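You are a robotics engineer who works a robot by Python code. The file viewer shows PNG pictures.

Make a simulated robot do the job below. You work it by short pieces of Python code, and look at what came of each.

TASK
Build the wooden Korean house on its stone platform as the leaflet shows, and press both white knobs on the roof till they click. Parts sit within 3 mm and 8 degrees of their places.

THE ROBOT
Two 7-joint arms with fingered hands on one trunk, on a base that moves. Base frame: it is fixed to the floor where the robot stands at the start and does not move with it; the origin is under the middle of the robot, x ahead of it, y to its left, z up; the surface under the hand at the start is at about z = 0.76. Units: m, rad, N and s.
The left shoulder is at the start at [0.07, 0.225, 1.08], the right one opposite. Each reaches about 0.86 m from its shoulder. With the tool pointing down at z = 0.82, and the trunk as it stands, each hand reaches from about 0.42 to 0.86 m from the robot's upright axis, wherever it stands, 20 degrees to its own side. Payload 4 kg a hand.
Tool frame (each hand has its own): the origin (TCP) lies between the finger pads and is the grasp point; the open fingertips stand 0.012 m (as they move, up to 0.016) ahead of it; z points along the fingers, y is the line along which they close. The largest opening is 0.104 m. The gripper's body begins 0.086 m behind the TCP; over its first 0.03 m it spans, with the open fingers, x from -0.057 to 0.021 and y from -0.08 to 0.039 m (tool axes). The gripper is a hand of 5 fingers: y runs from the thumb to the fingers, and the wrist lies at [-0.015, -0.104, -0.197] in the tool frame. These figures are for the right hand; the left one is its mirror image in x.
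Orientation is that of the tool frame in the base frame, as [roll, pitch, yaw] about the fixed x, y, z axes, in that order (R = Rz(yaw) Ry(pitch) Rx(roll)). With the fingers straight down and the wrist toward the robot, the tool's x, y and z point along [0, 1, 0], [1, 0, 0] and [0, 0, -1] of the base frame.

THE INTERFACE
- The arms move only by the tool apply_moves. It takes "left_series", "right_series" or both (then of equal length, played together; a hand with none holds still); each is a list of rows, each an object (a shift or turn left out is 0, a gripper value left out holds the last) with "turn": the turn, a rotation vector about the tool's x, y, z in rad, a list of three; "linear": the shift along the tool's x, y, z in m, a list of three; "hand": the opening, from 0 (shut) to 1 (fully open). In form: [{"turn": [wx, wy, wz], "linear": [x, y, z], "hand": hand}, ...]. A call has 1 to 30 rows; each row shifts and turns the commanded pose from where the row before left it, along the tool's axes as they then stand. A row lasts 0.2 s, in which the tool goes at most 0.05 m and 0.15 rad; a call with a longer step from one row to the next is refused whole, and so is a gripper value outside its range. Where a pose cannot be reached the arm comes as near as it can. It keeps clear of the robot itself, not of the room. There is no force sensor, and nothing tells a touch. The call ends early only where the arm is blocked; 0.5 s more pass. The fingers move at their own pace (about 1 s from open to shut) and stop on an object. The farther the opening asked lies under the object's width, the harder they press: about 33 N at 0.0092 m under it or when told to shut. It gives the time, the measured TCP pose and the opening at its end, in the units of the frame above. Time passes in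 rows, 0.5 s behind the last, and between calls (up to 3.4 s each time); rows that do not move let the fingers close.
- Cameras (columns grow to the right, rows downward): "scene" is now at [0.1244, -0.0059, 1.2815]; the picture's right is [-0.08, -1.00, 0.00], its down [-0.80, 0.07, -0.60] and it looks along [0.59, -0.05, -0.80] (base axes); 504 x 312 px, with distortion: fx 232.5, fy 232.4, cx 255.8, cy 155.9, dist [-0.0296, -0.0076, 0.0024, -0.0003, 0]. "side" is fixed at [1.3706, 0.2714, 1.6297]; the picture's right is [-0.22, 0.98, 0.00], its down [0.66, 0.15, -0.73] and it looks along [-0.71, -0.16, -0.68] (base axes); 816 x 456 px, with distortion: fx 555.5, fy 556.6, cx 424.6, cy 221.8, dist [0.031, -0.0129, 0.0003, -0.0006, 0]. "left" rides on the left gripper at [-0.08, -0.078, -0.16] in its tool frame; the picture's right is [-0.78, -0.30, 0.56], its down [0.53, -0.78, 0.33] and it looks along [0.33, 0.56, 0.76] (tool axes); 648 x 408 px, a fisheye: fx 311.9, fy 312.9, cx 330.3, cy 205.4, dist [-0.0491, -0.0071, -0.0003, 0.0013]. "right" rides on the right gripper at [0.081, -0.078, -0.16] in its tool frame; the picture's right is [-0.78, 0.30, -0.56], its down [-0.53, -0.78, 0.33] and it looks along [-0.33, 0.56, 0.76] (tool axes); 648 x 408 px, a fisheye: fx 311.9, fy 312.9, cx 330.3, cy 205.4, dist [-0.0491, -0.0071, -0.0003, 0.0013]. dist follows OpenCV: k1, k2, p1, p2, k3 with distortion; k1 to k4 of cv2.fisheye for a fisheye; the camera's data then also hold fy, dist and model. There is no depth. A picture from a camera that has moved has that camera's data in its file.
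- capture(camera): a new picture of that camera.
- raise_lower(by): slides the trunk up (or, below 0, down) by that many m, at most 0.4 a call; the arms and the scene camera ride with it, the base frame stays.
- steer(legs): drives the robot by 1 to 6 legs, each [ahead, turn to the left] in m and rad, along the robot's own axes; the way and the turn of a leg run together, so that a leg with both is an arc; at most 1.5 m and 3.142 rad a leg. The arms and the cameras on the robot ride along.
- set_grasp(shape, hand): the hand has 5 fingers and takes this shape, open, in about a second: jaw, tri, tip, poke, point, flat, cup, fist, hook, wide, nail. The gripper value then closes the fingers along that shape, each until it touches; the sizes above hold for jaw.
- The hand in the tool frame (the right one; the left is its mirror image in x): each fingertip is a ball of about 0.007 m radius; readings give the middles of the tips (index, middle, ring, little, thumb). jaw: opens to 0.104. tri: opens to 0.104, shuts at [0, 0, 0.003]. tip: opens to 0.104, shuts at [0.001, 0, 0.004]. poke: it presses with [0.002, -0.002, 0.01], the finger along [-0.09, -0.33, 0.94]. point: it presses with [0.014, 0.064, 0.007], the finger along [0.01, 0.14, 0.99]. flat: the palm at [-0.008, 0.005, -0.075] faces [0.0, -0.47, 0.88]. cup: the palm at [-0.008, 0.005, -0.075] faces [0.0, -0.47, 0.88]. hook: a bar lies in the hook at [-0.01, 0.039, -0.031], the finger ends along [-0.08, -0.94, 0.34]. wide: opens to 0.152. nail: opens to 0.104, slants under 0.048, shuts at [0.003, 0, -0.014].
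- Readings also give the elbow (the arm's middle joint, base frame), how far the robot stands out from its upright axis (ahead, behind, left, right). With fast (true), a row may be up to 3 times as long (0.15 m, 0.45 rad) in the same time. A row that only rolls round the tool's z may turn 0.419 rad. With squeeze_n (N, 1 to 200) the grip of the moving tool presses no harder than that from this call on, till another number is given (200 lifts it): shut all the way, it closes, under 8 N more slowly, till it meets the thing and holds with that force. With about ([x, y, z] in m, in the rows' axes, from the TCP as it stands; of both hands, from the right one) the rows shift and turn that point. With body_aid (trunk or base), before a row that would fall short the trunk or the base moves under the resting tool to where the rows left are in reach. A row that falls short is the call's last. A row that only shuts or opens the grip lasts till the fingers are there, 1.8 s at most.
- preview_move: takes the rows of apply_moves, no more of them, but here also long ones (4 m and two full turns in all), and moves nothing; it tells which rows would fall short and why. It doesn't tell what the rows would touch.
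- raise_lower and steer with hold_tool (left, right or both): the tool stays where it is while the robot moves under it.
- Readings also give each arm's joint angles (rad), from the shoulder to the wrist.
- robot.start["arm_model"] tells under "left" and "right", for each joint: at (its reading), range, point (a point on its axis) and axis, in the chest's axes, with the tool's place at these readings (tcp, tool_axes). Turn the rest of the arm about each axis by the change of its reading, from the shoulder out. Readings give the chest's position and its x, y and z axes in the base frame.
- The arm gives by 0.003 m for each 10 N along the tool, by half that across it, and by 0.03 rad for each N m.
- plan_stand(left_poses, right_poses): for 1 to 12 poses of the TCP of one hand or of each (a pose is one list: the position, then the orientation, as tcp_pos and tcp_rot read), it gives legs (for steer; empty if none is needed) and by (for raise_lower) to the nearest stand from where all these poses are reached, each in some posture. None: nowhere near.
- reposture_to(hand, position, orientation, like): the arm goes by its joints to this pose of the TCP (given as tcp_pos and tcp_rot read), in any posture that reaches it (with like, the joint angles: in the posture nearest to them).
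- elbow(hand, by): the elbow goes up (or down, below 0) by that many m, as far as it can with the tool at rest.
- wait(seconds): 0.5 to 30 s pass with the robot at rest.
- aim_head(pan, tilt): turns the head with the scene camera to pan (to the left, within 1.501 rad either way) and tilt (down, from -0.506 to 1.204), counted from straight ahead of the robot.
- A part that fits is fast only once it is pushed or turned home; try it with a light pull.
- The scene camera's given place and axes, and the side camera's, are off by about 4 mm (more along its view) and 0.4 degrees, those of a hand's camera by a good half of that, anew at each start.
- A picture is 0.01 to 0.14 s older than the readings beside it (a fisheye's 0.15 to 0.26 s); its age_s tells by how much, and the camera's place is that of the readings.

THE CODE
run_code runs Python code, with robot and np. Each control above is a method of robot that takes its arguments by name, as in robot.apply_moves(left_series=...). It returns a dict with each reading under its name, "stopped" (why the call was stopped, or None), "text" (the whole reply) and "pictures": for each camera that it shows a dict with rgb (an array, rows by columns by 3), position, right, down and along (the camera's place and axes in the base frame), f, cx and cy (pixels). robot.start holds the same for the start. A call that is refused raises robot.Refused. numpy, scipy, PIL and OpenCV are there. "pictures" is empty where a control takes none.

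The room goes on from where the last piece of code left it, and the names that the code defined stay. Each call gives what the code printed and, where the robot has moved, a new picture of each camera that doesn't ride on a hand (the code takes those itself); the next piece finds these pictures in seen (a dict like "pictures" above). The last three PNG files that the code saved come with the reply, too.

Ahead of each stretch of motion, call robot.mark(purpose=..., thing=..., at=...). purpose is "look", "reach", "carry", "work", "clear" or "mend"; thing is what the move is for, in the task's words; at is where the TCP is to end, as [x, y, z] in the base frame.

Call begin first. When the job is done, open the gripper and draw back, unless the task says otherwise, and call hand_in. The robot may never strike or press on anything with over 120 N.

Request:
begin()

```text
The code runs in /workdir/runs/start0.
time: 0.0
left_tcp_pos: [0.4579, 0.3574, 1.0797]
left_tcp_rot: [-3.14, 0.001, 1.572]
left_opening: 0.1037
left_shape: jaw
left_fingertips: [[-0.0061, 0.0585, 0.0027], [0.0115, 0.0587, 0.0044], [0.0276, 0.0602, 0.0007], [0.0429, 0.0566, -0.0192], [-0.0003, -0.0593, 0.0015]]
left_joint angles: [1.138, 1.052, -0.26, 2.018, 1.255, -2.009, 0.572]
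left_elbow: [0.23, 0.509, 1.0286]
right_tcp_pos: [0.6034, -0.0923, 1.0451]
right_tcp_rot: [-3.139, 0.0, 1.572]
right_opening: 0.1037
right_shape: jaw
right_fingertips: [[0.0064, 0.058, 0.0031], [-0.011, 0.059, 0.0048], [-0.0275, 0.0584, 0.0003], [-0.0433, 0.0566, -0.0189], [-0.0006, -0.0591, 0.0025]]
right_joint angles: [1.494, 0.391, -0.939, 1.606, 0.897, -1.836, 0.906]
right_elbow: [0.3821, -0.3374, 1.0695]
trunk travel left (down, up): [-0.575, 0.365]
robot x, y, heading: [-0.001, -0.002, -0.004]
stands out: [0.68, 0.27, 0.589, 0.414]
chest position: [-0.0008, 0.0009, 1.0798]
chest axes: [[1.0, 0.0, -0.0002], [0.0, 1.0, -0.0001], [0.0002, 0.0001, 1.0]]
head pan, tilt: [-0.082, 0.934]
at 0 s; pictures: scene, side
```

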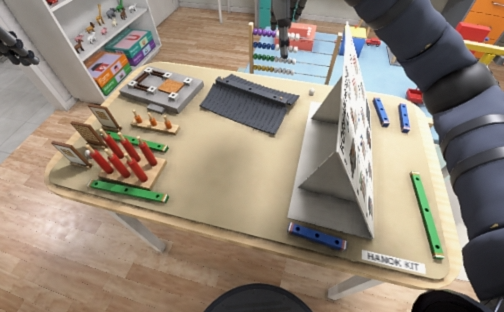

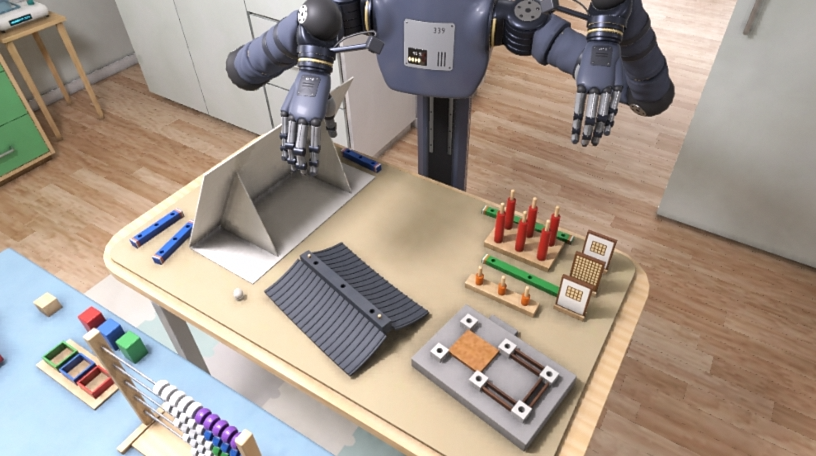

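```python
from PIL import Image
import cv2, json
print(robot.start.keys())
print(robot.start['arm_model'])
def save(p,name,s=2):
    im=Image.fromarray(p['rgb']); im=im.resize((im.width*s,im.height*s),Image.LANCZOS); im.save(name)
P0={}
for c in ['scene','side','left','right']:
    r=robot.capture(camera=c)
    P0[c]=r['pictures'][c]
    print(c,{k:v for k,v in P0[c].items() if k!='rgb'})
save(P0['left'],'left.png');save(P0['right'],'right.png');save(P0['scene'],'scene.png',3)
```

```text
dict_keys(['stopped', 'text', 'time', 'left_tcp_pos', 'left_tcp_rot', 'left_opening', 'left_shape', 'left_fingertips', 'left_joint angles', 'left_elbow', 'right_tcp_pos', 'right_tcp_rot', 'right_opening', 'right_shape', 'right_fingertips', 'right_joint angles', 'right_elbow', 'trunk travel left (down, up)', 'robot x, y, heading', 'stands out', 'chest position', 'chest axes', 'head pan, tilt', 'pictures', 'arm_model'])
{'left': {'at': [1.13778, 1.05208, -0.25953, 2.01778, 1.25472, -2.00818, 0.5716], 'range': [[-1.15192, 2.96706], [-0.40143, 2.56563], [-2.56563, 2.56563], [0.03491, 2.51327], [-2.86234, 2.86234], [-2.00713, 2.00713], [-3.00197, 3.00197]], 'point': [[0.0698, 0.1549, 0.0001], [0.0698, 0.2249, 0.0001], [0.1144, 0.3108, -0.0205], [0.2305, 0.5089, -0.0528], [0.2789, 0.4749, 0.0293], [0.3534, 0.3715, 0.1972], [0.3865, 0.3715, 0.1533]], 'axis': [[0.0, -1.0, -0.0001], [0.4194, -0.0001, 0.9078], [-0.4501, -0.8685, 0.2078], [0.6544, -0.4791, -0.585], [-0.3534, 0.4901, -0.7968], [-0.432, -0.841, -0.3257], [-0.6019, -0.0001, 0.7985]], 'slides': [False, False, False, False, False, False, False], 'tcp': [0.4579, 0.3566, 0.0], 'tool_axes': [[-0.0001, 1.0, 0.0001], [1.0, 0.0001, 0.0002], [0.0002, 0.0001, -1.0]]}, 'right': {'at': [1.49365, 0.39043, -0.93916, 1.6057, 0.8964, -1.83539, 0.90513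], 'range': [[-1.15192, 2.96706], [-0.40143, 2.56563], [-2.56563, 2.56563], [0.03491, 2.51327], [-2.86234, 2.86234], [-2.00713, 2.00713], [-3.00197, 3.00197]], 'point': [[0.0698, -0.1551, 0.0001], [0.0698, -0.2251, 0.0001], [0.1611, -0.2628, -0.007], [0.3811, -0.3358, -0.0121], [0.4314, -0.2676, 0.0431], [0.4987, -0.1076, 0.1627], [0.5318, -0.1076, 0.1188]], 'axis': [[0.0, -1.0, -0.0001], [-0.0769, 0.0001, -0.997], [0.922, -0.3806, -0.0711], [-0.162, -0.5461, 0.8219], [0.3192, 0.7591, 0.5673], [0.6281, -0.6177, 0.4731], [0.6014, -0.0003, -0.7989]], 'slides': [False, False, False, False, False, False, False], 'tcp': [0.6031, -0.0926, -0.0346], 'tool_axes': [[0.0004, 1.0, -0.0001], [1.0, -0.0004, -0.0005], [-0.0005, -0.0001, -1.0]]}}
scene {'position': array([ 0.1244, -0.0059,  1.2815]), 'right': array([-8.270e-02, -9.966e-01,  1.000e-04]), 'down': array([-0.8007,  0.0664, -0.5954]), 'along': array([ 0.5933, -0.0494, -0.8035]), 'f': 232.5, 'cx': 255.8, 'cy': 155.9, 'fy': 232.4, 'dist': array([-0.0296, -0.0076,  0.0024, -0.0003,  0.    ]), 'model': 'radial', 'age_s': 0.043}
side {'position': array([1.3706, 0.2714, 1.6297]), 'right': array([-0.2206,  0.9754,  0.    ]), 'down': array([ 0.6636,  0.1501, -0.7328]), 'along': array([-0.7148, -0.1617, -0.6804]), 'f': 555.5, 'cx': 424.6, 'cy': 221.8, 'fy': 556.6, 'dist': array([ 0.031 , -0.0129,  0.0003, -0.0006,  0.    ]), 'model': 'radial', 'age_s': 0.031}
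left {'position': array([0.3804, 0.2755, 1.2405]), 'right': array([-0.2966, -0.776 , -0.5566]), 'down': array([-0.7768,  0.535 , -0.3321]), 'along': array([ 0.5555,  0.3338, -0.7616]), 'f': 311.9, 'cx': 330.3, 'cy': 205.4, 'fy': 312.9, 'dist': array([-0.0491, -0.0071, -0.0003,  0.0013]), 'model': 'fisheye', 'age_s': 0.205}
right {'position': array([ 0.5266, -0.0105,  1.2043]), 'right': array([ 0.2962, -0.7757,  0.5572]), 'down': array([-0.7773, -0.5348, -0.3314]), 'along': array([ 0.555 , -0.335 , -0.7614]), 'f': 311.9, 'cx': 330.3, 'cy': 205.4, 'fy': 312.9, 'dist': array([-0.0491, -0.0071, -0.0003,  0.0013]), 'model': 'fisheye', 'age_s': 0.165}
at 0 s; pictures: left.png, right.png, scene.png
```

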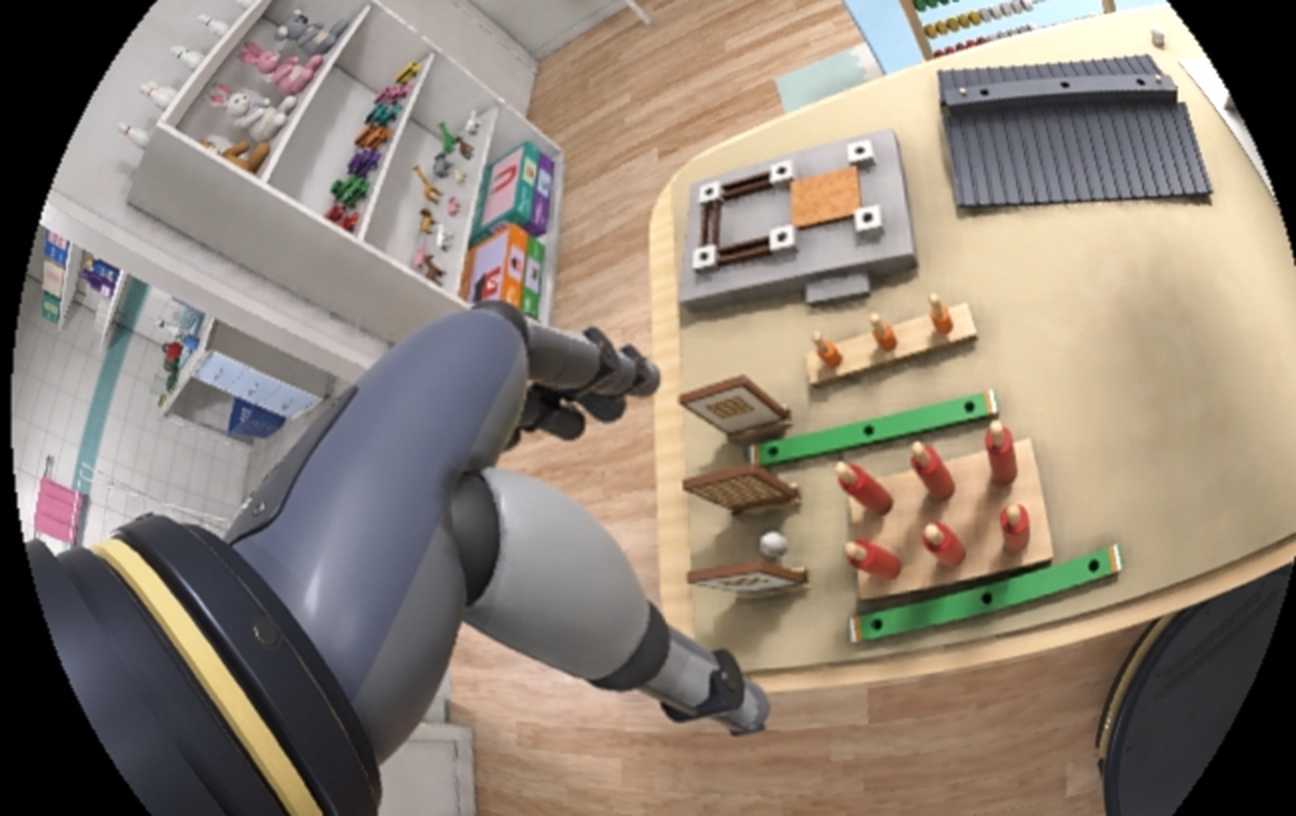

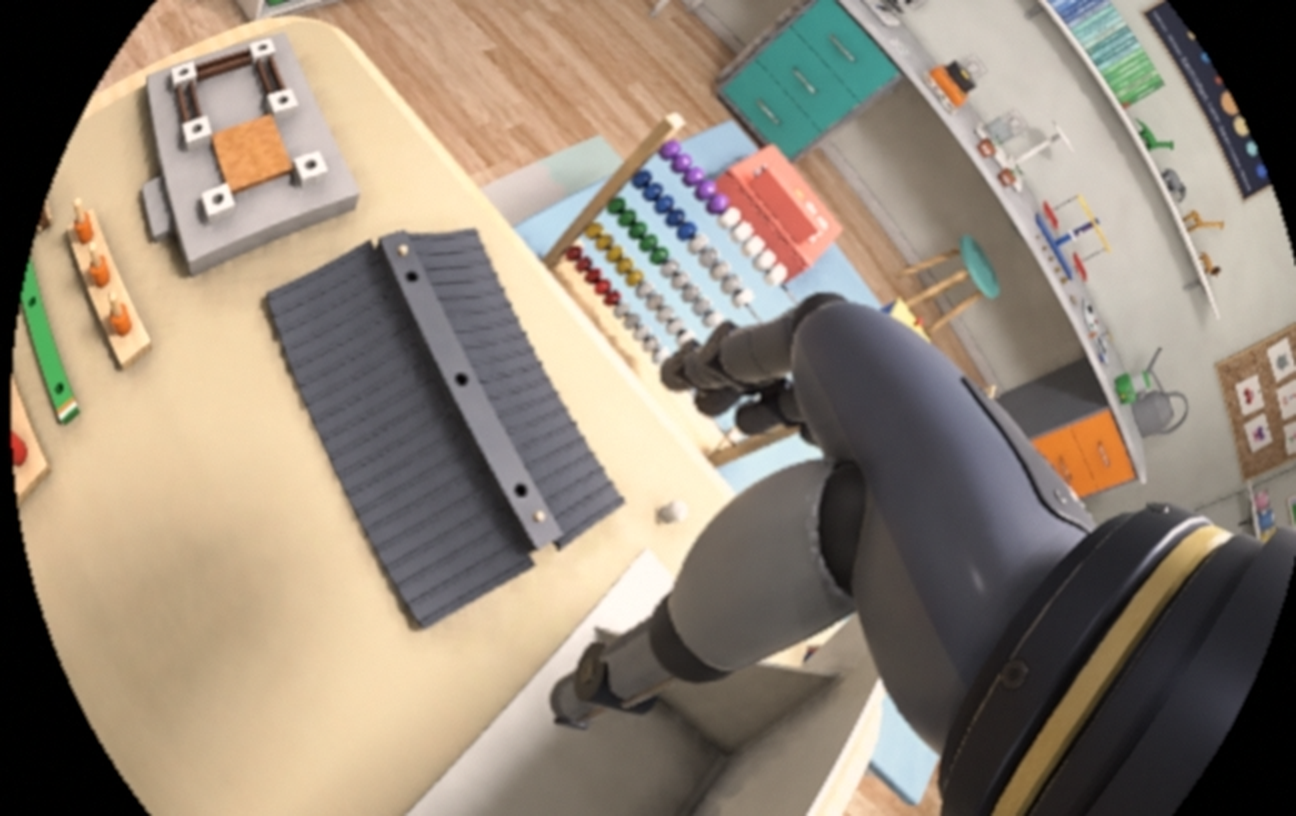

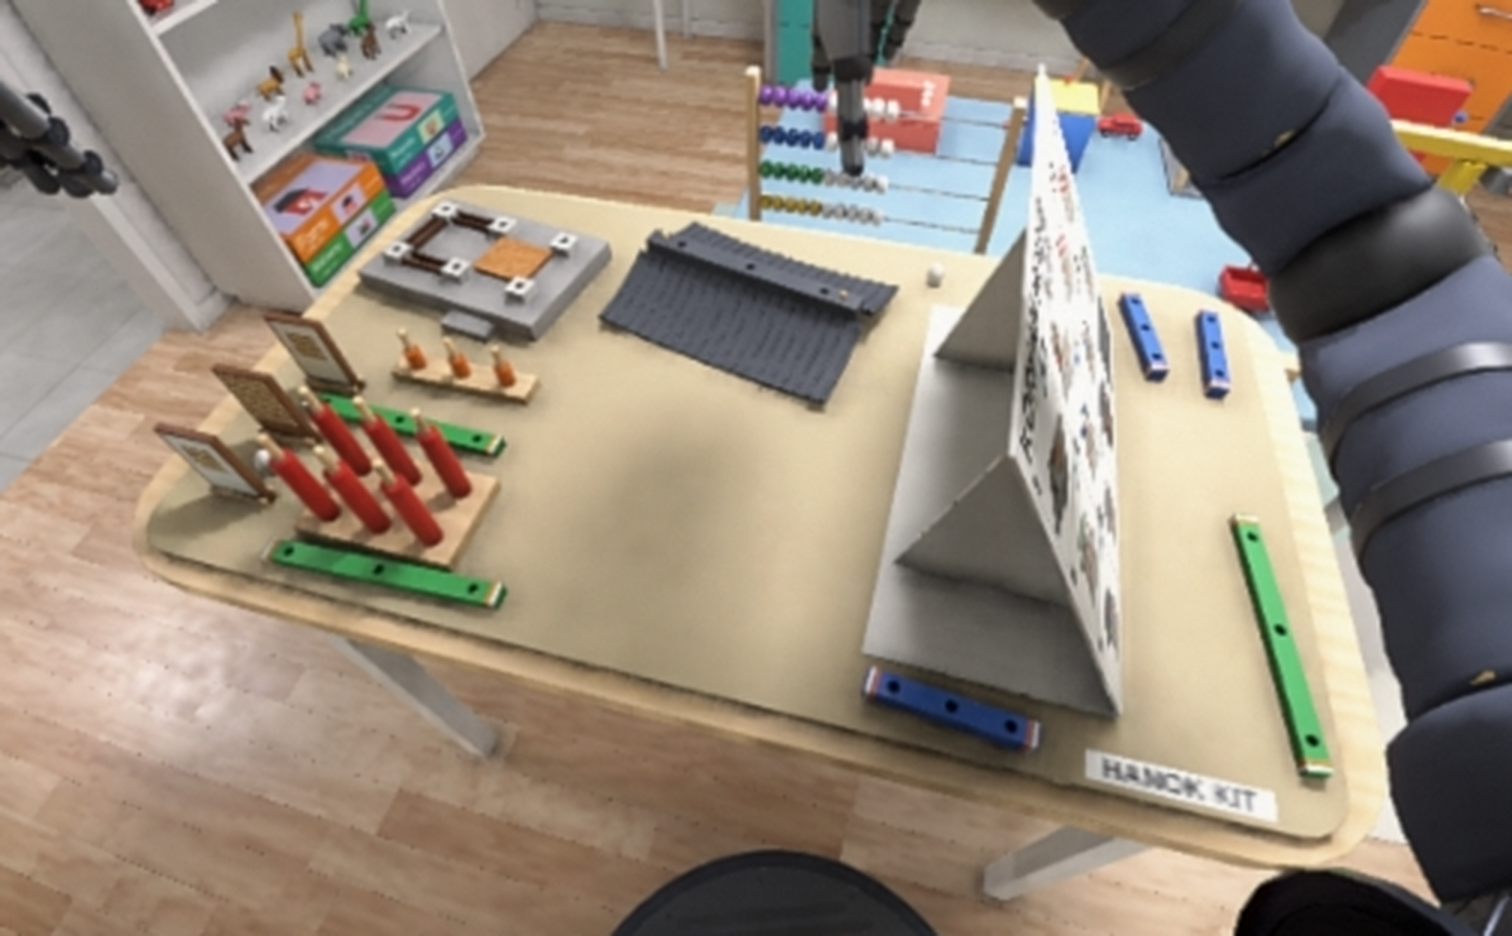

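```python
from scipy.spatial.transform import Rotation as Rot
from scipy.optimize import least_squares
from PIL import ImageDraw
def Kmat(p): return np.array([[p['f'],0,p['cx']],[0,p.get('fy',p['f']),p['cy']],[0,0,1.]])
def Rcam(p):
    R=np.array([p['right'],p['down'],p['along']],float)
    u,s,vt=np.linalg.svd(R); return u@vt
def proj(p,X):
    X=np.asarray(X,float); sh=X.shape[:-1]; X=X.reshape(-1,3)
    Xc=(X-p['position'])@Rcam(p).T
    d=np.asarray(p['dist'],float)
    if p['model']=='fisheye':
        r=np.hypot(Xc[:,0],Xc[:,1]); th=np.arctan2(r,Xc[:,2])
        td=th*(1+d[0]*th**2+d[1]*th**4+d[2]*th**6+d[3]*th**8)
        s=td/np.maximum(r,1e-12); x=Xc[:,0]*s; y=Xc[:,1]*s
    else:
        z=np.maximum(Xc[:,2],1e-6)
        a=Xc[:,0]/z;b=Xc[:,1]/z;r2=a*a+b*b
        r2c=np.minimum(r2,3.0)
        k=1+d[0]*r2c+d[1]*r2c**2+d[4]*r2c**3
        x=a*k+2*d[2]*a*b+d[3]*(r2+2*a*a); y=b*k+d[2]*(r2+2*b*b)+2*d[3]*a*b
    return np.stack([p['f']*x+p['cx'],p['fy']*y+p['cy']],-1).reshape(sh+(2,))
def ray(p,uv):
    uv=np.asarray(uv,float).reshape(-1,1,2)
    d=np.asarray(p['dist'],float)
    if p['model']=='fisheye':
        x=(uv[:,0,0]-p['cx'])/p['f'];y=(uv[:,0,1]-p['cy'])/p['fy'];td=np.hypot(x,y);th=td.copy()
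        for _ in range(20):
            f=th*(1+d[0]*th**2+d[1]*th**4+d[2]*th**6+d[3]*th**8)-td
            th-=f/(1+3*d[0]*th**2+5*d[1]*th**4+7*d[2]*th**6+9*d[3]*th**8)
        s=np.sin(th)/np.maximum(td,1e-12); v=np.stack([x*s,y*s,np.cos(th)],-1)
    else:
        n=cv2.undistortPointsIter(uv,Kmat(p),d,None,None,(3,50,1e-9))[:,0]
        v=np.c_[n,np.ones(len(n))]; v/=np.linalg.norm(v,axis=1)[:,None]
    return (v@Rcam(p)).squeeze()
def onz(p,uv,z):
    v=np.atleast_2d(ray(p,uv)); t=(z-p['position'][2])/v[:,2]
    return (p['position']+v*t[:,None]).squeeze()
def tri(obs):
    A=np.zeros((3,3));b=np.zeros(3)
    for p,uv in obs:
        v=ray(p,uv);M=np.eye(3)-np.outer(v,v);A+=M;b+=M@p['position']
    X=np.linalg.solve(A,b)
    r=least_squares(lambda X:np.concatenate([proj(p,X)-np.array(uv) for p,uv in obs]),X)
    return r.x, np.round(r.fun,1)
def plane_view(p,o,ex,ey,w,h,res):
    u,v=np.meshgrid(np.arange(w),np.arange(h))
    X=np.asarray(o)+u[...,None]*res*np.asarray(ex)+v[...,None]*res*np.asarray(ey)
    m=proj(p,X).astype(np.float32)
    return cv2.remap(p['rgb'],m[...,0],m[...,1],cv2.INTER_CUBIC)
def topview(p,x0,x1,y0,y1,z,res=0.001,grid=0.05):
    w=int((y1-y0)/res);h=int((x1-x0)/res)
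    im=Image.fromarray(plane_view(p,[x1,y1,z],[0,-1,0],[-1,0,0],w,h,res))
    d=ImageDraw.Draw(im)
    if grid:
        for x in np.arange(np.ceil(x0/grid),x1/grid)*grid:
            d.line([(0,(x1-x)/res),(8,(x1-x)/res)],fill='yellow');d.text((10,(x1-x)/res-5),'%.2f'%x,fill='red')
            for y in np.arange(np.ceil(y0/grid),y1/grid)*grid:
                cx,cy=(y1-y)/res,(x1-x)/res
                d.line([(cx-2,cy),(cx+2,cy)],fill='cyan');d.line([(cx,cy-2),(cx,cy+2)],fill='cyan')
        for y in np.arange(np.ceil(y0/grid),y1/grid)*grid:
            d.text(((y1-y)/res-10,2),'%.2f'%y,fill='red')
    return im
def crop(p,u0,v0,u1,v1,s=6,name='crop.png',pts=None,tick=10):
    u0,v0,u1,v1=[int(a) for a in (u0,v0,u1,v1)]
    im=Image.fromarray(p['rgb']).crop((u0,v0,u1,v1)); im=im.resize((im.width*s,im.height*s),Image.BICUBIC)
    d=ImageDraw.Draw(im)
    for u in range((u0//tick+1)*tick,u1,tick):
        x=(u-u0+.5)*s; d.line([(x,0),(x,6)],fill='yellow'); d.text((x-8,7),str(u),fill='cyan')
    for v in range((v0//tick+1)*tick,v1,tick):
        y=(v-v0+.5)*s; d.line([(0,y),(6,y)],fill='yellow'); d.text((8,y-5),str(v),fill='cyan')
    if pts is not None:
        for q in np.reshape(pts,(-1,2)):
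            x=(q[0]-u0+.5)*s;y=(q[1]-v0+.5)*s
            d.line([(x-4,y),(x+4,y)],fill='magenta');d.line([(x,y-4),(x,y+4)],fill='magenta')
    if name: im.save(name)
    return im
topview(P0['side'],0.2,0.95,-0.6,0.6,0.76).save('a.png')
topview(P0['scene'],0.2,0.95,-0.6,0.6,0.76).save('b.png')
crop(P0['side'],400,170,660,456,s=5,name='c.png',tick=20)
```

```text
at 0 s; pictures: a.png, b.png, c.png
```

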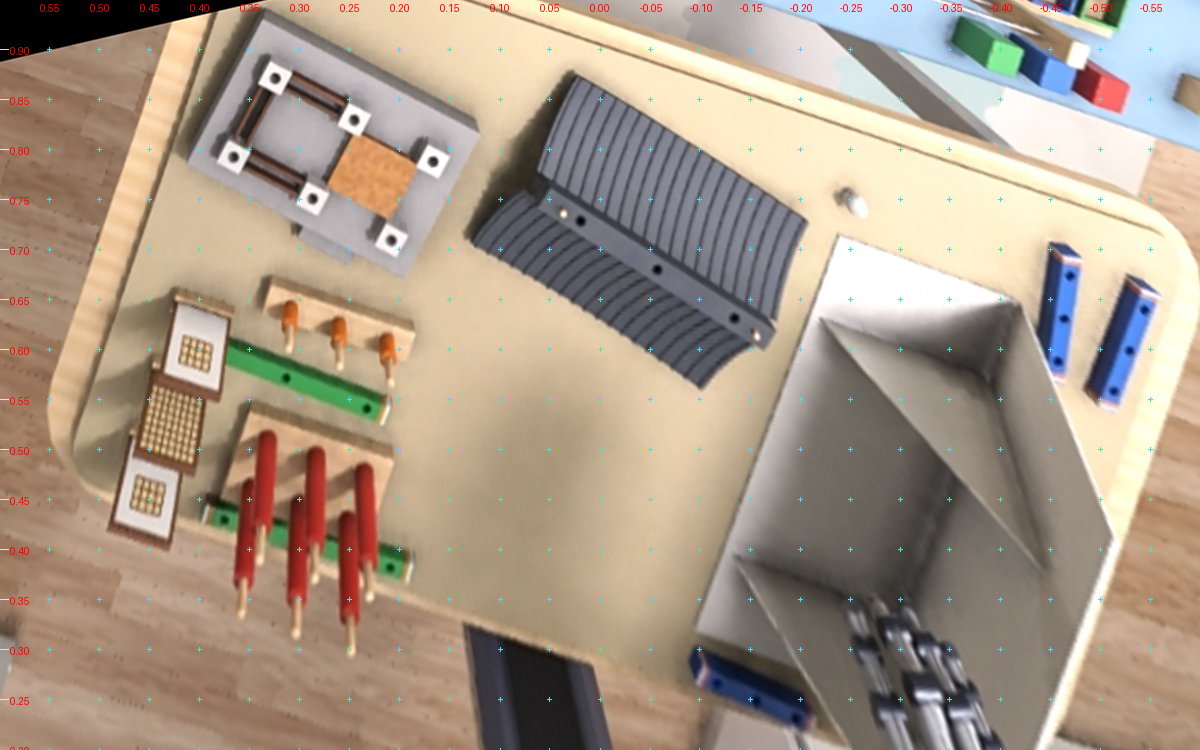

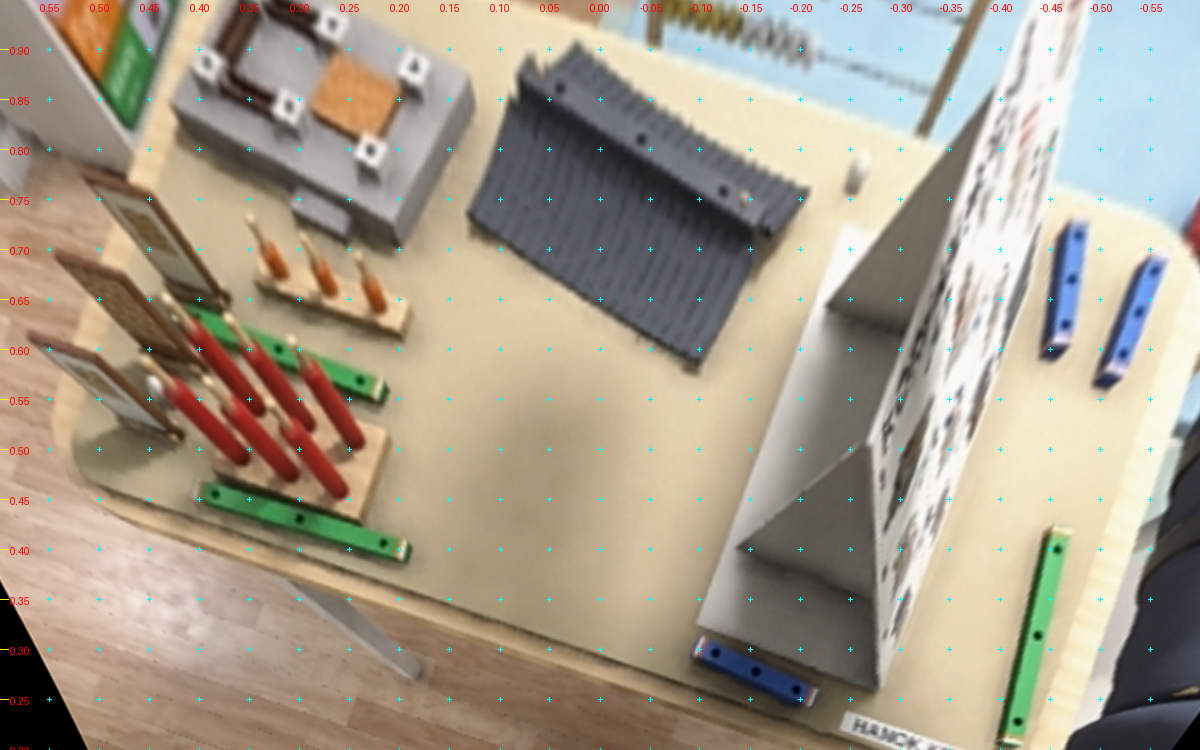

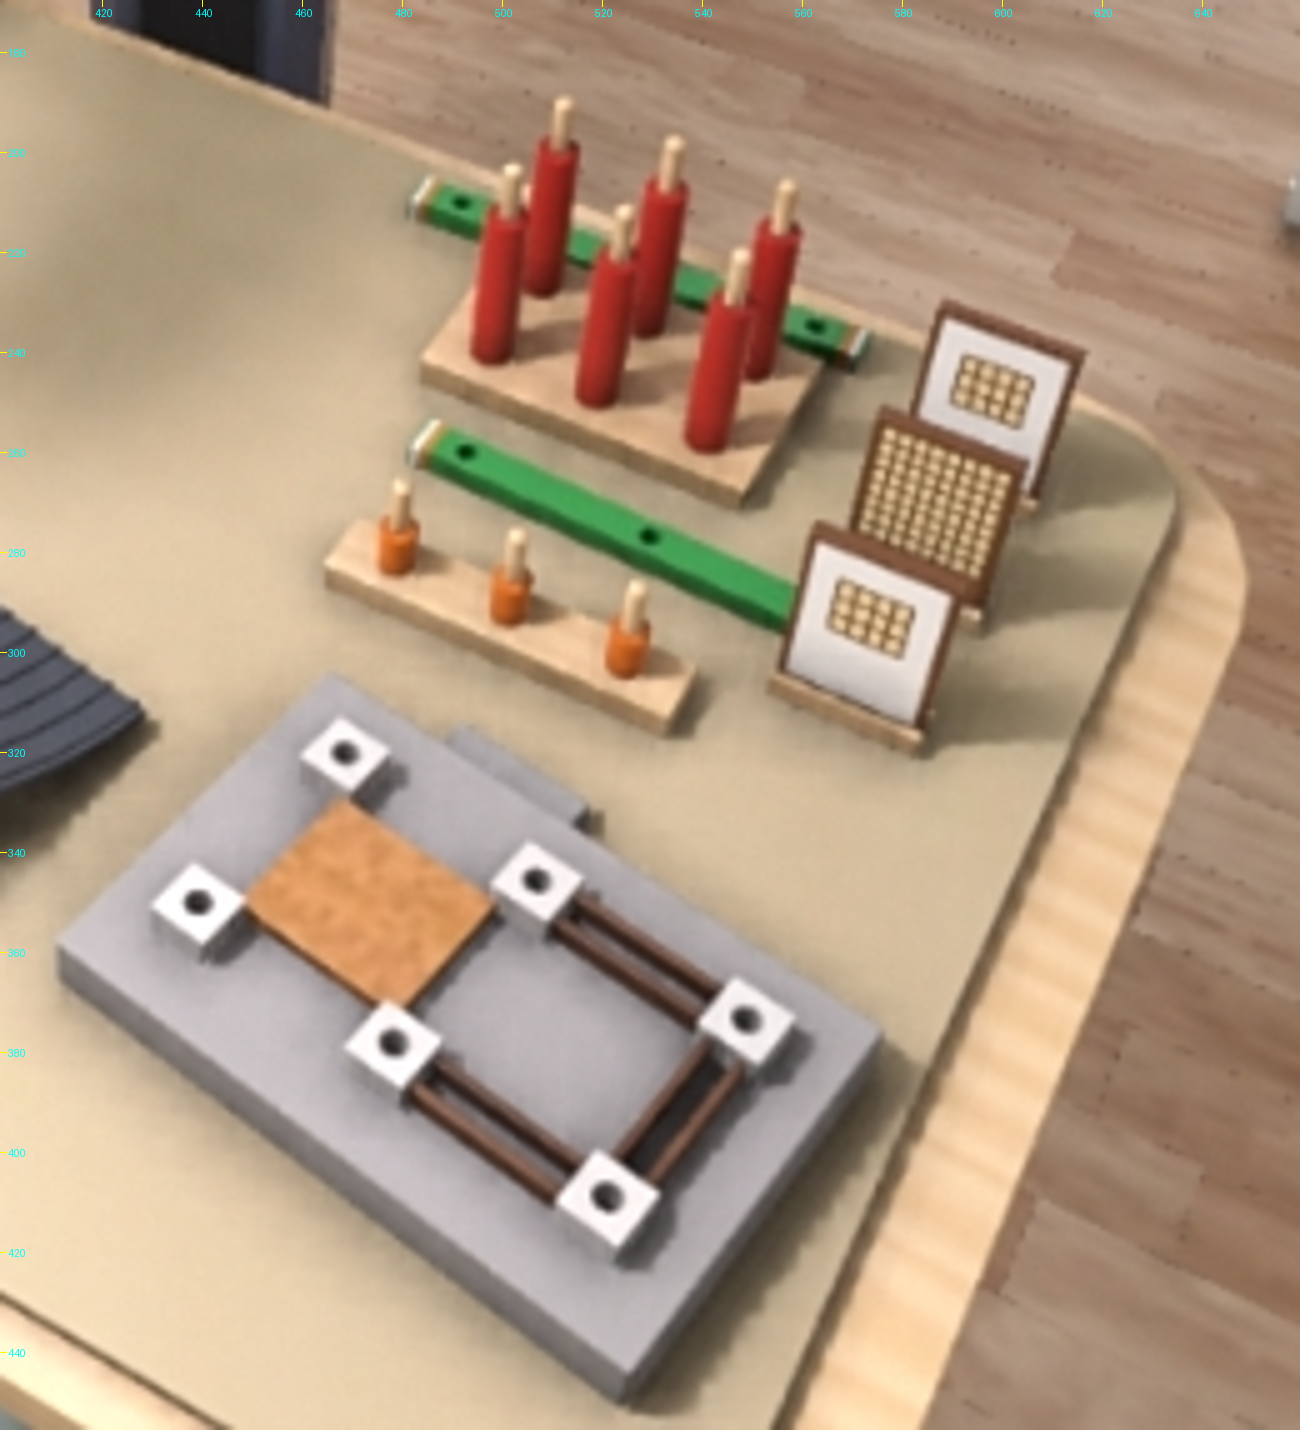

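```python
crop(P0['side'],110,60,400,300,s=5,name='a.png',tick=20)
crop(P0['scene'],270,10,460,290,s=5,name='b.png',tick=20)
crop(P0['left'],325,20,620,330,s=4,name='c.png',tick=20)
```

```text
at 0 s; pictures: a.png, b.png, c.png
```

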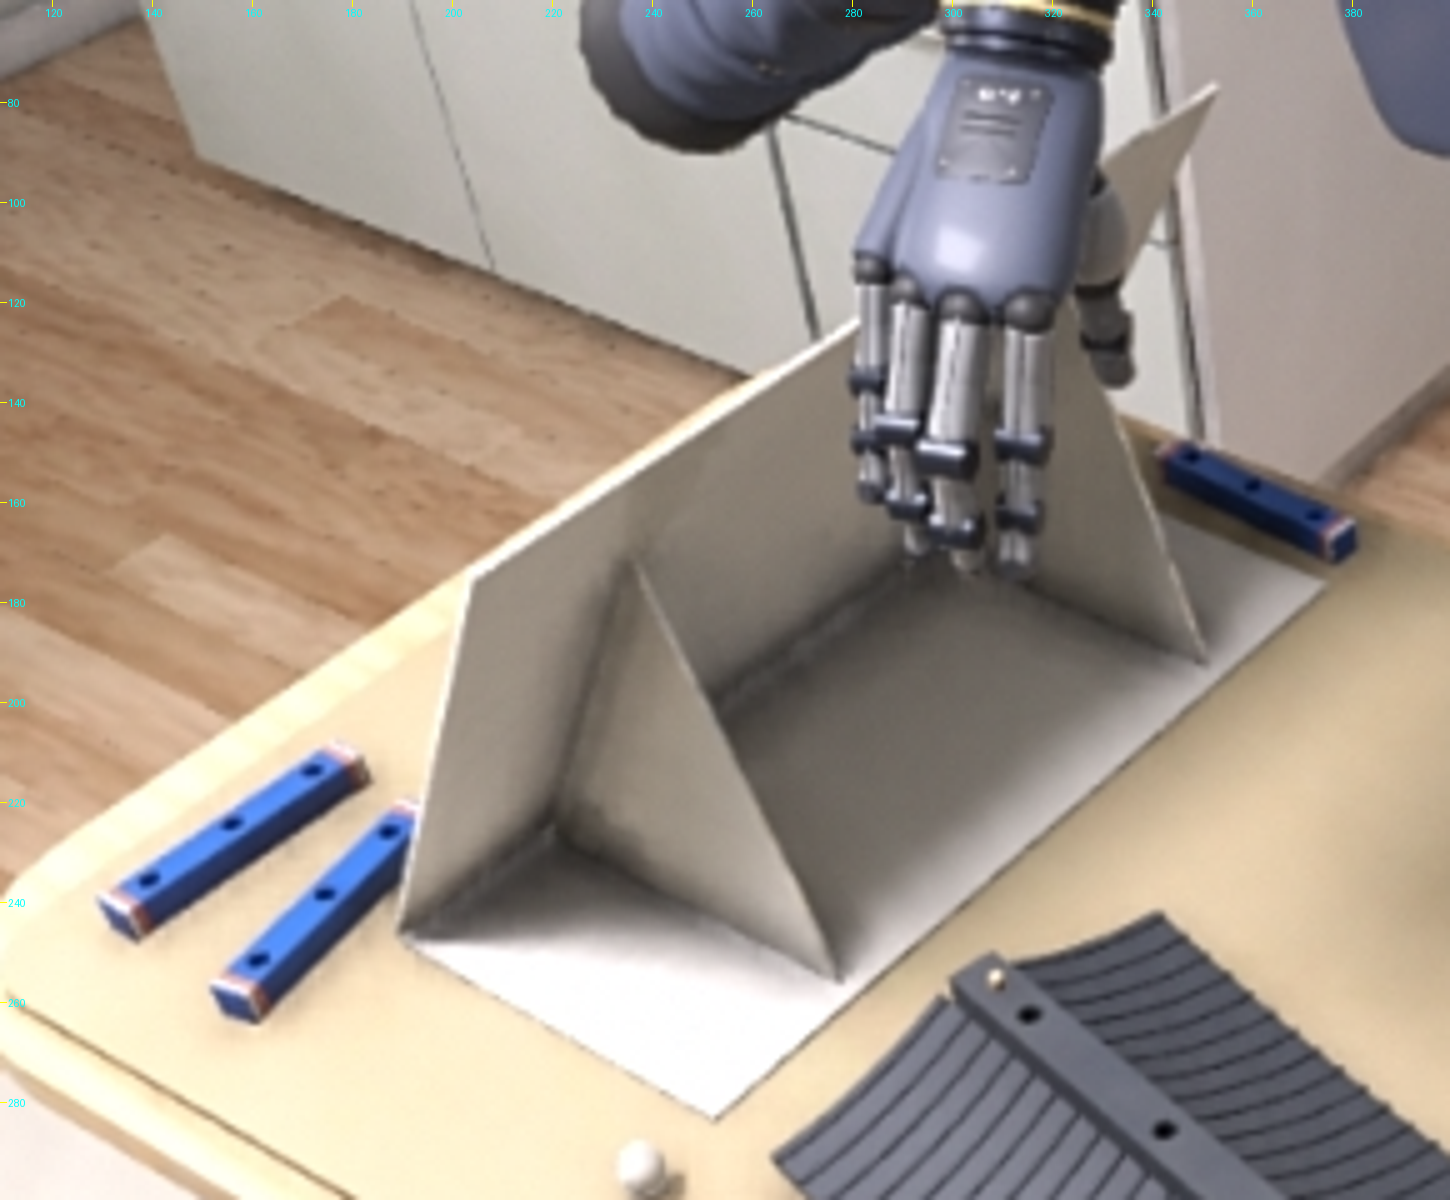

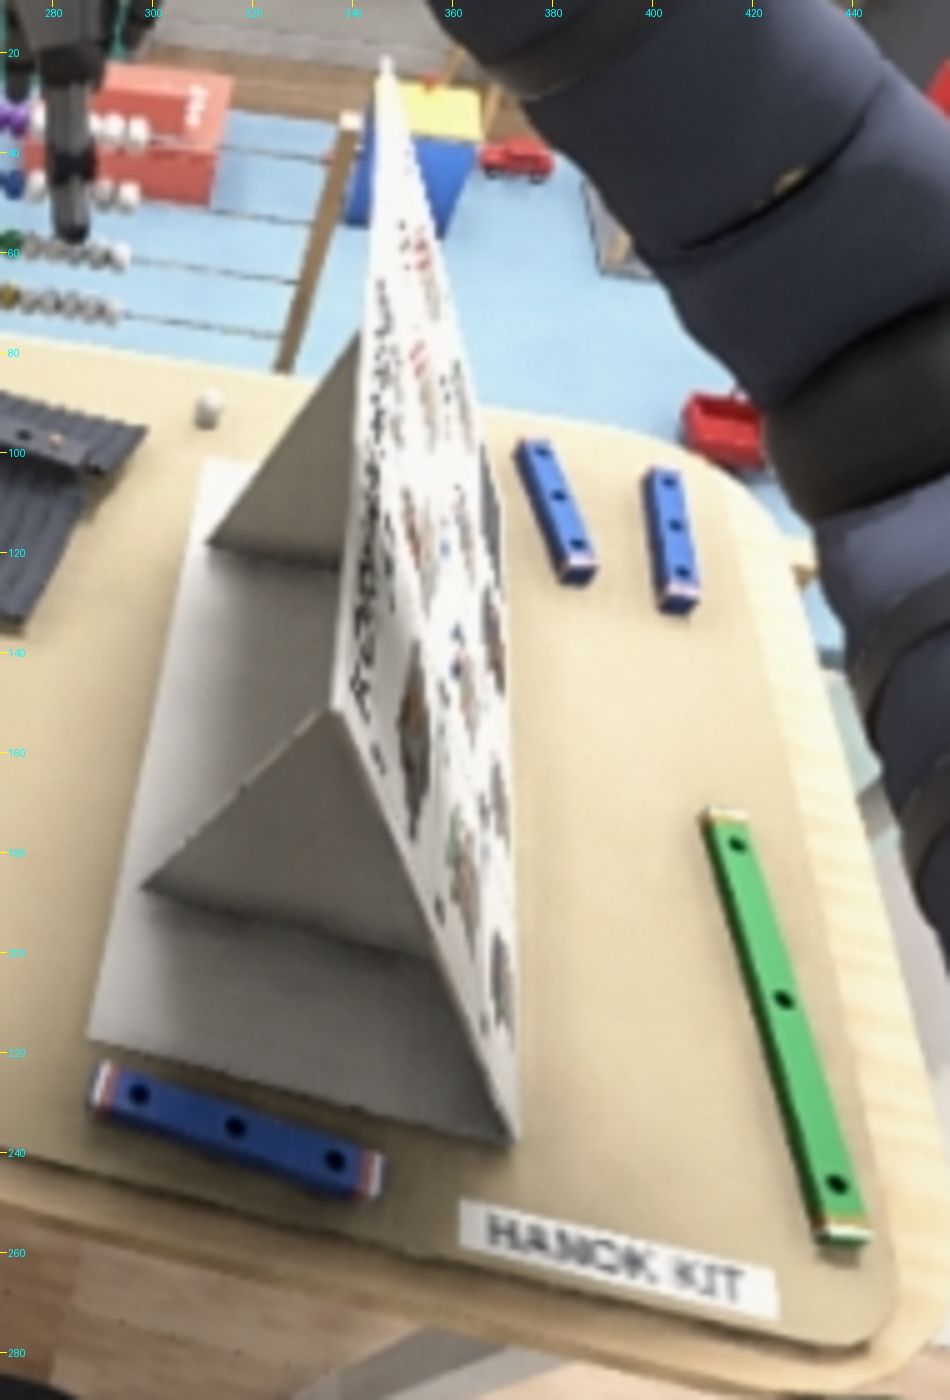

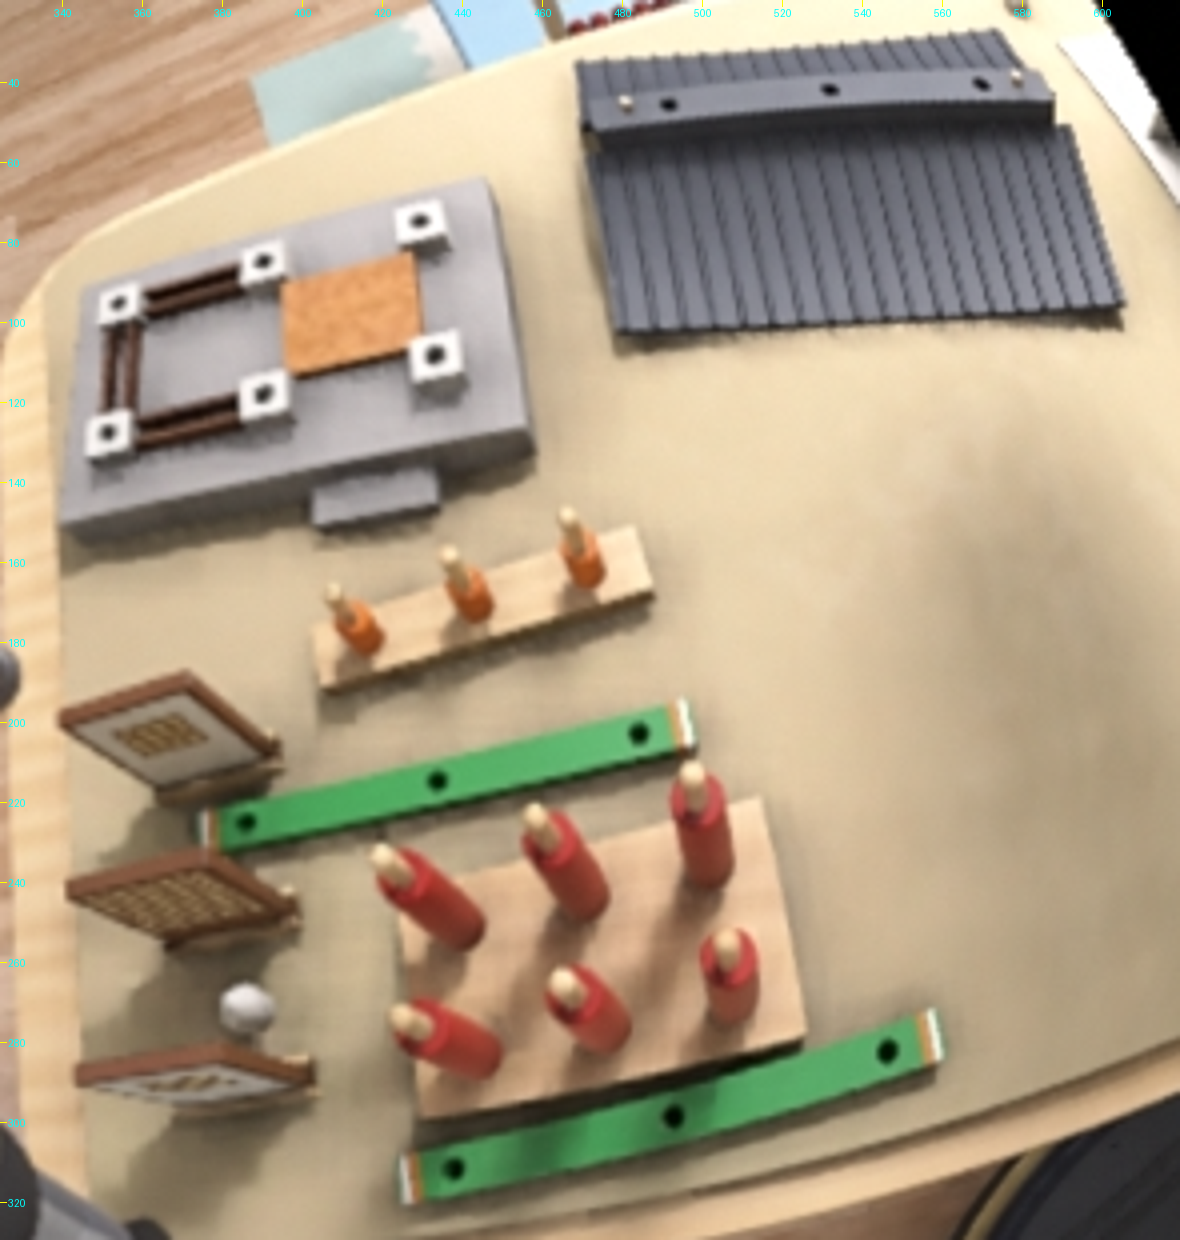

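```python
S,H,L,Rr=P0['side'],P0['scene'],P0['left'],P0['right']
def c2p(x,y,u0,v0,s): return (u0+x/s-.5,v0+y/s-.5)
a=lambda x,y:(S,c2p(x,y,110,60,5)); b=lambda x,y:(H,c2p(x,y,270,10,5)); c=lambda x,y:(L,c2p(x,y,325,20,4)); s_=lambda x,y:(S,c2p(x,y,400,170,5))
h3=lambda x,y:(H,c2p(x,y,0,0,3)); r2=lambda x,y:(Rr,c2p(x,y,0,0,2))
for n,o in dict(top_far=[a(474,578),b(386,60)],top_near=[a(1217,88),b(337,708)],base_near=[a(1330,580),b(90,1035)],base_far=[a(716,1118),b(204,460)],
  blue1=[a(324,893),b(559,495)],blue2=[a(232,822),b(676,525)],blue3=[a(1252,484),b(236,1127)],
  st_fl=[s_(746,1019),c(109,432),h3(396,248),r2(184,72)],st_fm=[s_(537,880),c(264,394),h3(455,267),r2(197,129)],st_fr=[s_(344,752),c(435,355),h3(518,288),r2(218,199)],
  st_bl=[s_(607,1196),c(119,302),h3(446,207),r2(263,47)],st_bm=[s_(393,1043),c(263,261),h3(503,223),r2(284,99)],st_br=[s_(198,902),c(420,220),h3(564,240),r2(311,165)],
  g1r=[s_(465,451),c(639,734),h3(476,439),r2(60,387)],g1m=[s_(649,536),c(437,780),h3(401,420),r2(33,300)],
  g2r=[s_(461,202),c(887,1051),h3(473,588)],g2l=[s_(815,326),c(454,1168),h3(289,551)],
  roofm=[a(1164,1130),c(830,89),r2(461,379)],roofr=[a(1029,1014),c(981,84),r2(521,490)],
  ).items():
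    X,e=tri(o); print(n,X.round(4),e)
TF=tri([a(474,578),b(386,60)])[0];TN=tri([a(1217,88),b(337,708)])[0]
BN=onz(H,c2p(516,1140,270,10,5),0.757);BF=onz(S,c2p(400,935,110,60,5),0.757)
print(BN,BF)
ex=(TF-TN)/np.linalg.norm(TF-TN);ey=BN-TN;ey-=ex*(ey@ex);ey/=np.linalg.norm(ey)
print(ex,ey,np.cross(ey,ex))
Image.fromarray(plane_view(H,TN-ex*.02-ey*.02,ex,ey,1150,850,0.0004)).save('a.png')
```

```text
top_far [ 0.7036 -0.2756  1.0267] [-0.9 -0.8 -1.3  0.8]
top_near [ 0.3116 -0.1337  1.0261] [-1.3 -0.6 -0.8  0.4]
base_near [ 0.3243 -0.0941  0.7663] [-1.  -0.2 -0.9  0.3]
base_far [ 0.7174 -0.2369  0.7643] [-0.4 -0.2 -0.7  0.3]
blue1 [ 0.6477 -0.4491  0.781 ] [-0.6 -0.5 -1.   0.5]
blue2 [ 0.6157 -0.5132  0.781 ] [-0.6 -0.6 -1.   0.6]
blue3 [ 0.273  -0.1489  0.7798] [-0.5 -0.2 -0.4  0.2]
st_fl [0.8238 0.362  0.8075] [ 0.4 -0.3 -0.2  0.1 -0.8 -0.7  1.2  1.2]
st_fm [0.7837 0.2878 0.807 ] [ 0.6 -0.4 -0.4  0.2 -0.8 -1.   1.4  1.3]
st_fr [0.7437 0.2131 0.8069] [ 0.8 -0.5 -0.8  0.5 -0.7 -1.6  1.5  1.6]
st_bl [0.8989 0.3221 0.8084] [ 0.1 -0.3 -0.3  0.3 -1.3 -0.6  1.3  1.2]
st_bm [0.8595 0.2478 0.808 ] [ 0.3 -0.3 -0.7  0.2 -1.1 -0.7  1.2  1.4]
st_br [0.819  0.1731 0.8075] [ 0.3 -0.5 -1.   0.7 -1.1 -0.6  1.5  1.3]
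g1r [0.5567 0.2358 0.7788] [ 1.1 -0.6 -1.5 -0.8 -1.  -0.8  1.4  2.3]
g1m [0.588  0.3147 0.7785] [ 0.9 -0.3 -0.8 -0.9 -1.6 -0.9  1.3  2.2]
g2r [0.3971 0.2108 0.7745] [ 0.1 -0.4 -0.3 -0.7 -0.2  1. ]
g2l [0.4457 0.3753 0.7747] [ 0.7  0.   0.6 -0.8 -0.7  0.6]
roofm [ 0.7298 -0.0317  0.8248] [ 0.9 -0.8 -2.3  1.   1.5  1.1]
roofr [ 0.6842 -0.1039  0.8237] [ 0.7 -0.5 -2.2  0.9  1.2  0.9]
[ 0.26283435 -0.28135991  0.757     ] [ 0.64480452 -0.42097388  0.757     ]
[ 0.94033613 -0.34024305  0.00162344] [-0.16885415 -0.47079711 -0.86593207] [-0.29539168 -0.81399309  0.50015899]
at 0 s; pictures: a.png
```

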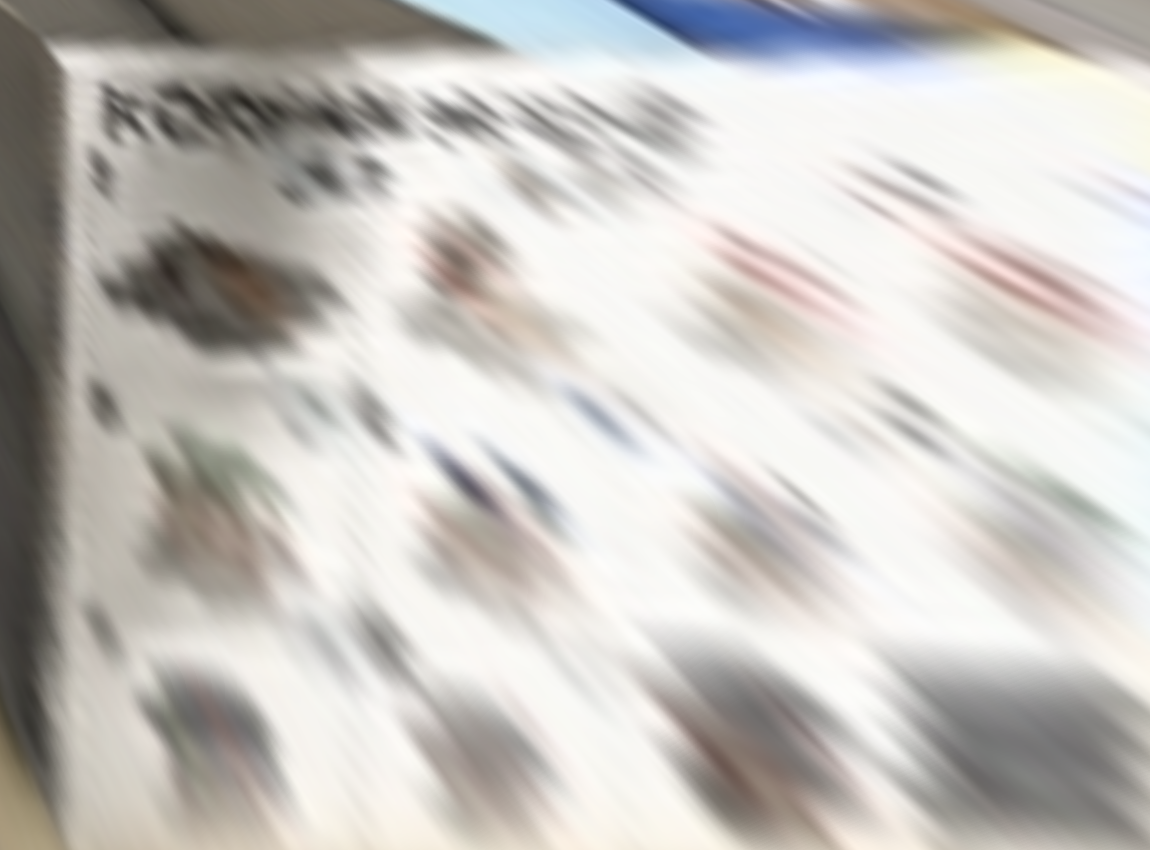

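```python
ST=robot.start
def R_of(rpy): return Rot.from_euler('xyz',rpy).as_matrix()
def rpy_of(R): return Rot.from_matrix(R).as_euler('xyz')
def Rz(a): return Rot.from_euler('z',a).as_matrix()
R0=np.array([[0,1,0],[1,0,0],[0,0,-1.]]).T
def down(yaw_deg): return Rz(np.radians(yaw_deg))@R0
def pose(r,h): return np.array(r[h+'_tcp_pos']),R_of(r[h+'_tcp_rot'])
CAMT={}
for h in ['left','right']:
    p,R=pose(ST,h); CAMT[h]=(R.T@(P0[h]['position']-p),Rcam(P0[h])@R); print(h,CAMT[h])
def handcam(h,p,R):
    q=dict(P0[h]); q['position']=p+R@CAMT[h][0]; M=CAMT[h][1]@R.T; q['right'],q['down'],q['along']=M; return q
from scipy.spatial.transform import Slerp
def rows_to(p0,R0_,wps,step=0.04,rstep=0.13,hand=None):
    # wps: list of (p,R[,hand]); straight pieces
    rows=[];p,R=np.array(p0,float),R0_
    for w in wps:
        p1,R1=np.array(w[0],float),w[1]
        rv=Rot.from_matrix(R.T@R1).as_rotvec()
        n=max(1,int(np.ceil(max(np.linalg.norm(p1-p)/step,np.linalg.norm(rv)/rstep))))
        ps,Rs=p.copy(),R.copy()
        for i in range(1,n+1):
            pn=ps+(p1-ps)*i/n;Rn=Rs@Rot.from_rotvec(rv*i/n).as_matrix()
            row={'linear':[float(v) for v in R.T@(pn-p)],'turn':[float(v) for v in Rot.from_matrix(R.T@Rn).as_rotvec()]}
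            if len(w)>2 and w[2] is not None: row['hand']=float(w[2])
            rows.append(row);p,R=pn,Rn
    return rows
LF=np.array([TN,TF,TF+ey*.3,TN+ey*.3])
def show_leaf(p,R,name):
    q=handcam('right',np.array(p),R); print('cam',q['position'].round(3))
    im=Image.fromarray(P0['right']['rgb']);d=ImageDraw.Draw(im)
    for i in range(4):
        pts=proj(q,np.linspace(LF[i],LF[(i+1)%4],20)); d.line([tuple(x) for x in pts],fill='magenta',width=2)
    im.save(name)
Rl=Rz(np.radians(45))@Rot.from_euler('y',-10,degrees=True).as_matrix()@R0
show_leaf([0.56,-0.49,0.94],Rl,'a.png')
Rl2=Rz(np.radians(62))@R0
show_leaf([0.50,-0.49,0.92],Rl2,'b.png')
p,R=pose(ST,'right')
r=robot.preview_move(right_series=rows_to(p,R,[([0.6,-0.15,1.11],R),([0.57,-0.42,1.11],down(30)),([0.56,-0.49,0.94],Rl)]))
print(r)
```

```text
left (array([-0.08196742, -0.07785439, -0.16059432]), array([[-0.77514683, -0.29665219,  0.55780362],
       [ 0.53631782, -0.77563887,  0.33278753],
       [ 0.33393202,  0.55711922,  0.76033386]]))
right (array([ 0.08189238, -0.07711398, -0.1590006 ]), array([[-0.77610134,  0.2938145 , -0.55797827],
       [-0.53385982, -0.77708525,  0.33336496],
       [-0.33564923,  0.55660717,  0.75995266]]))
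cam [ 0.429 -0.505  1.083]
cam [ 0.391 -0.52   1.079]
{'stopped': None, 'text': 'every row is in reach\nright fingertips at the last pose, as now bent (base frame): [[0.596, -0.445, 0.947], [0.609, -0.456, 0.947], [0.62, -0.469, 0.951], [0.627, -0.483, 0.969], [0.519, -0.531, 0.928]]', 'every row is in reach': '', 'right fingertips at the last pose, as now bent (base frame)': [[0.596, -0.445, 0.947], [0.609, -0.456, 0.947], [0.62, -0.469, 0.951], [0.627, -0.483, 0.969], [0.519, -0.531, 0.928]], 'pictures': {}}
at 0 s; pictures: scene, side, a.png, b.png
```

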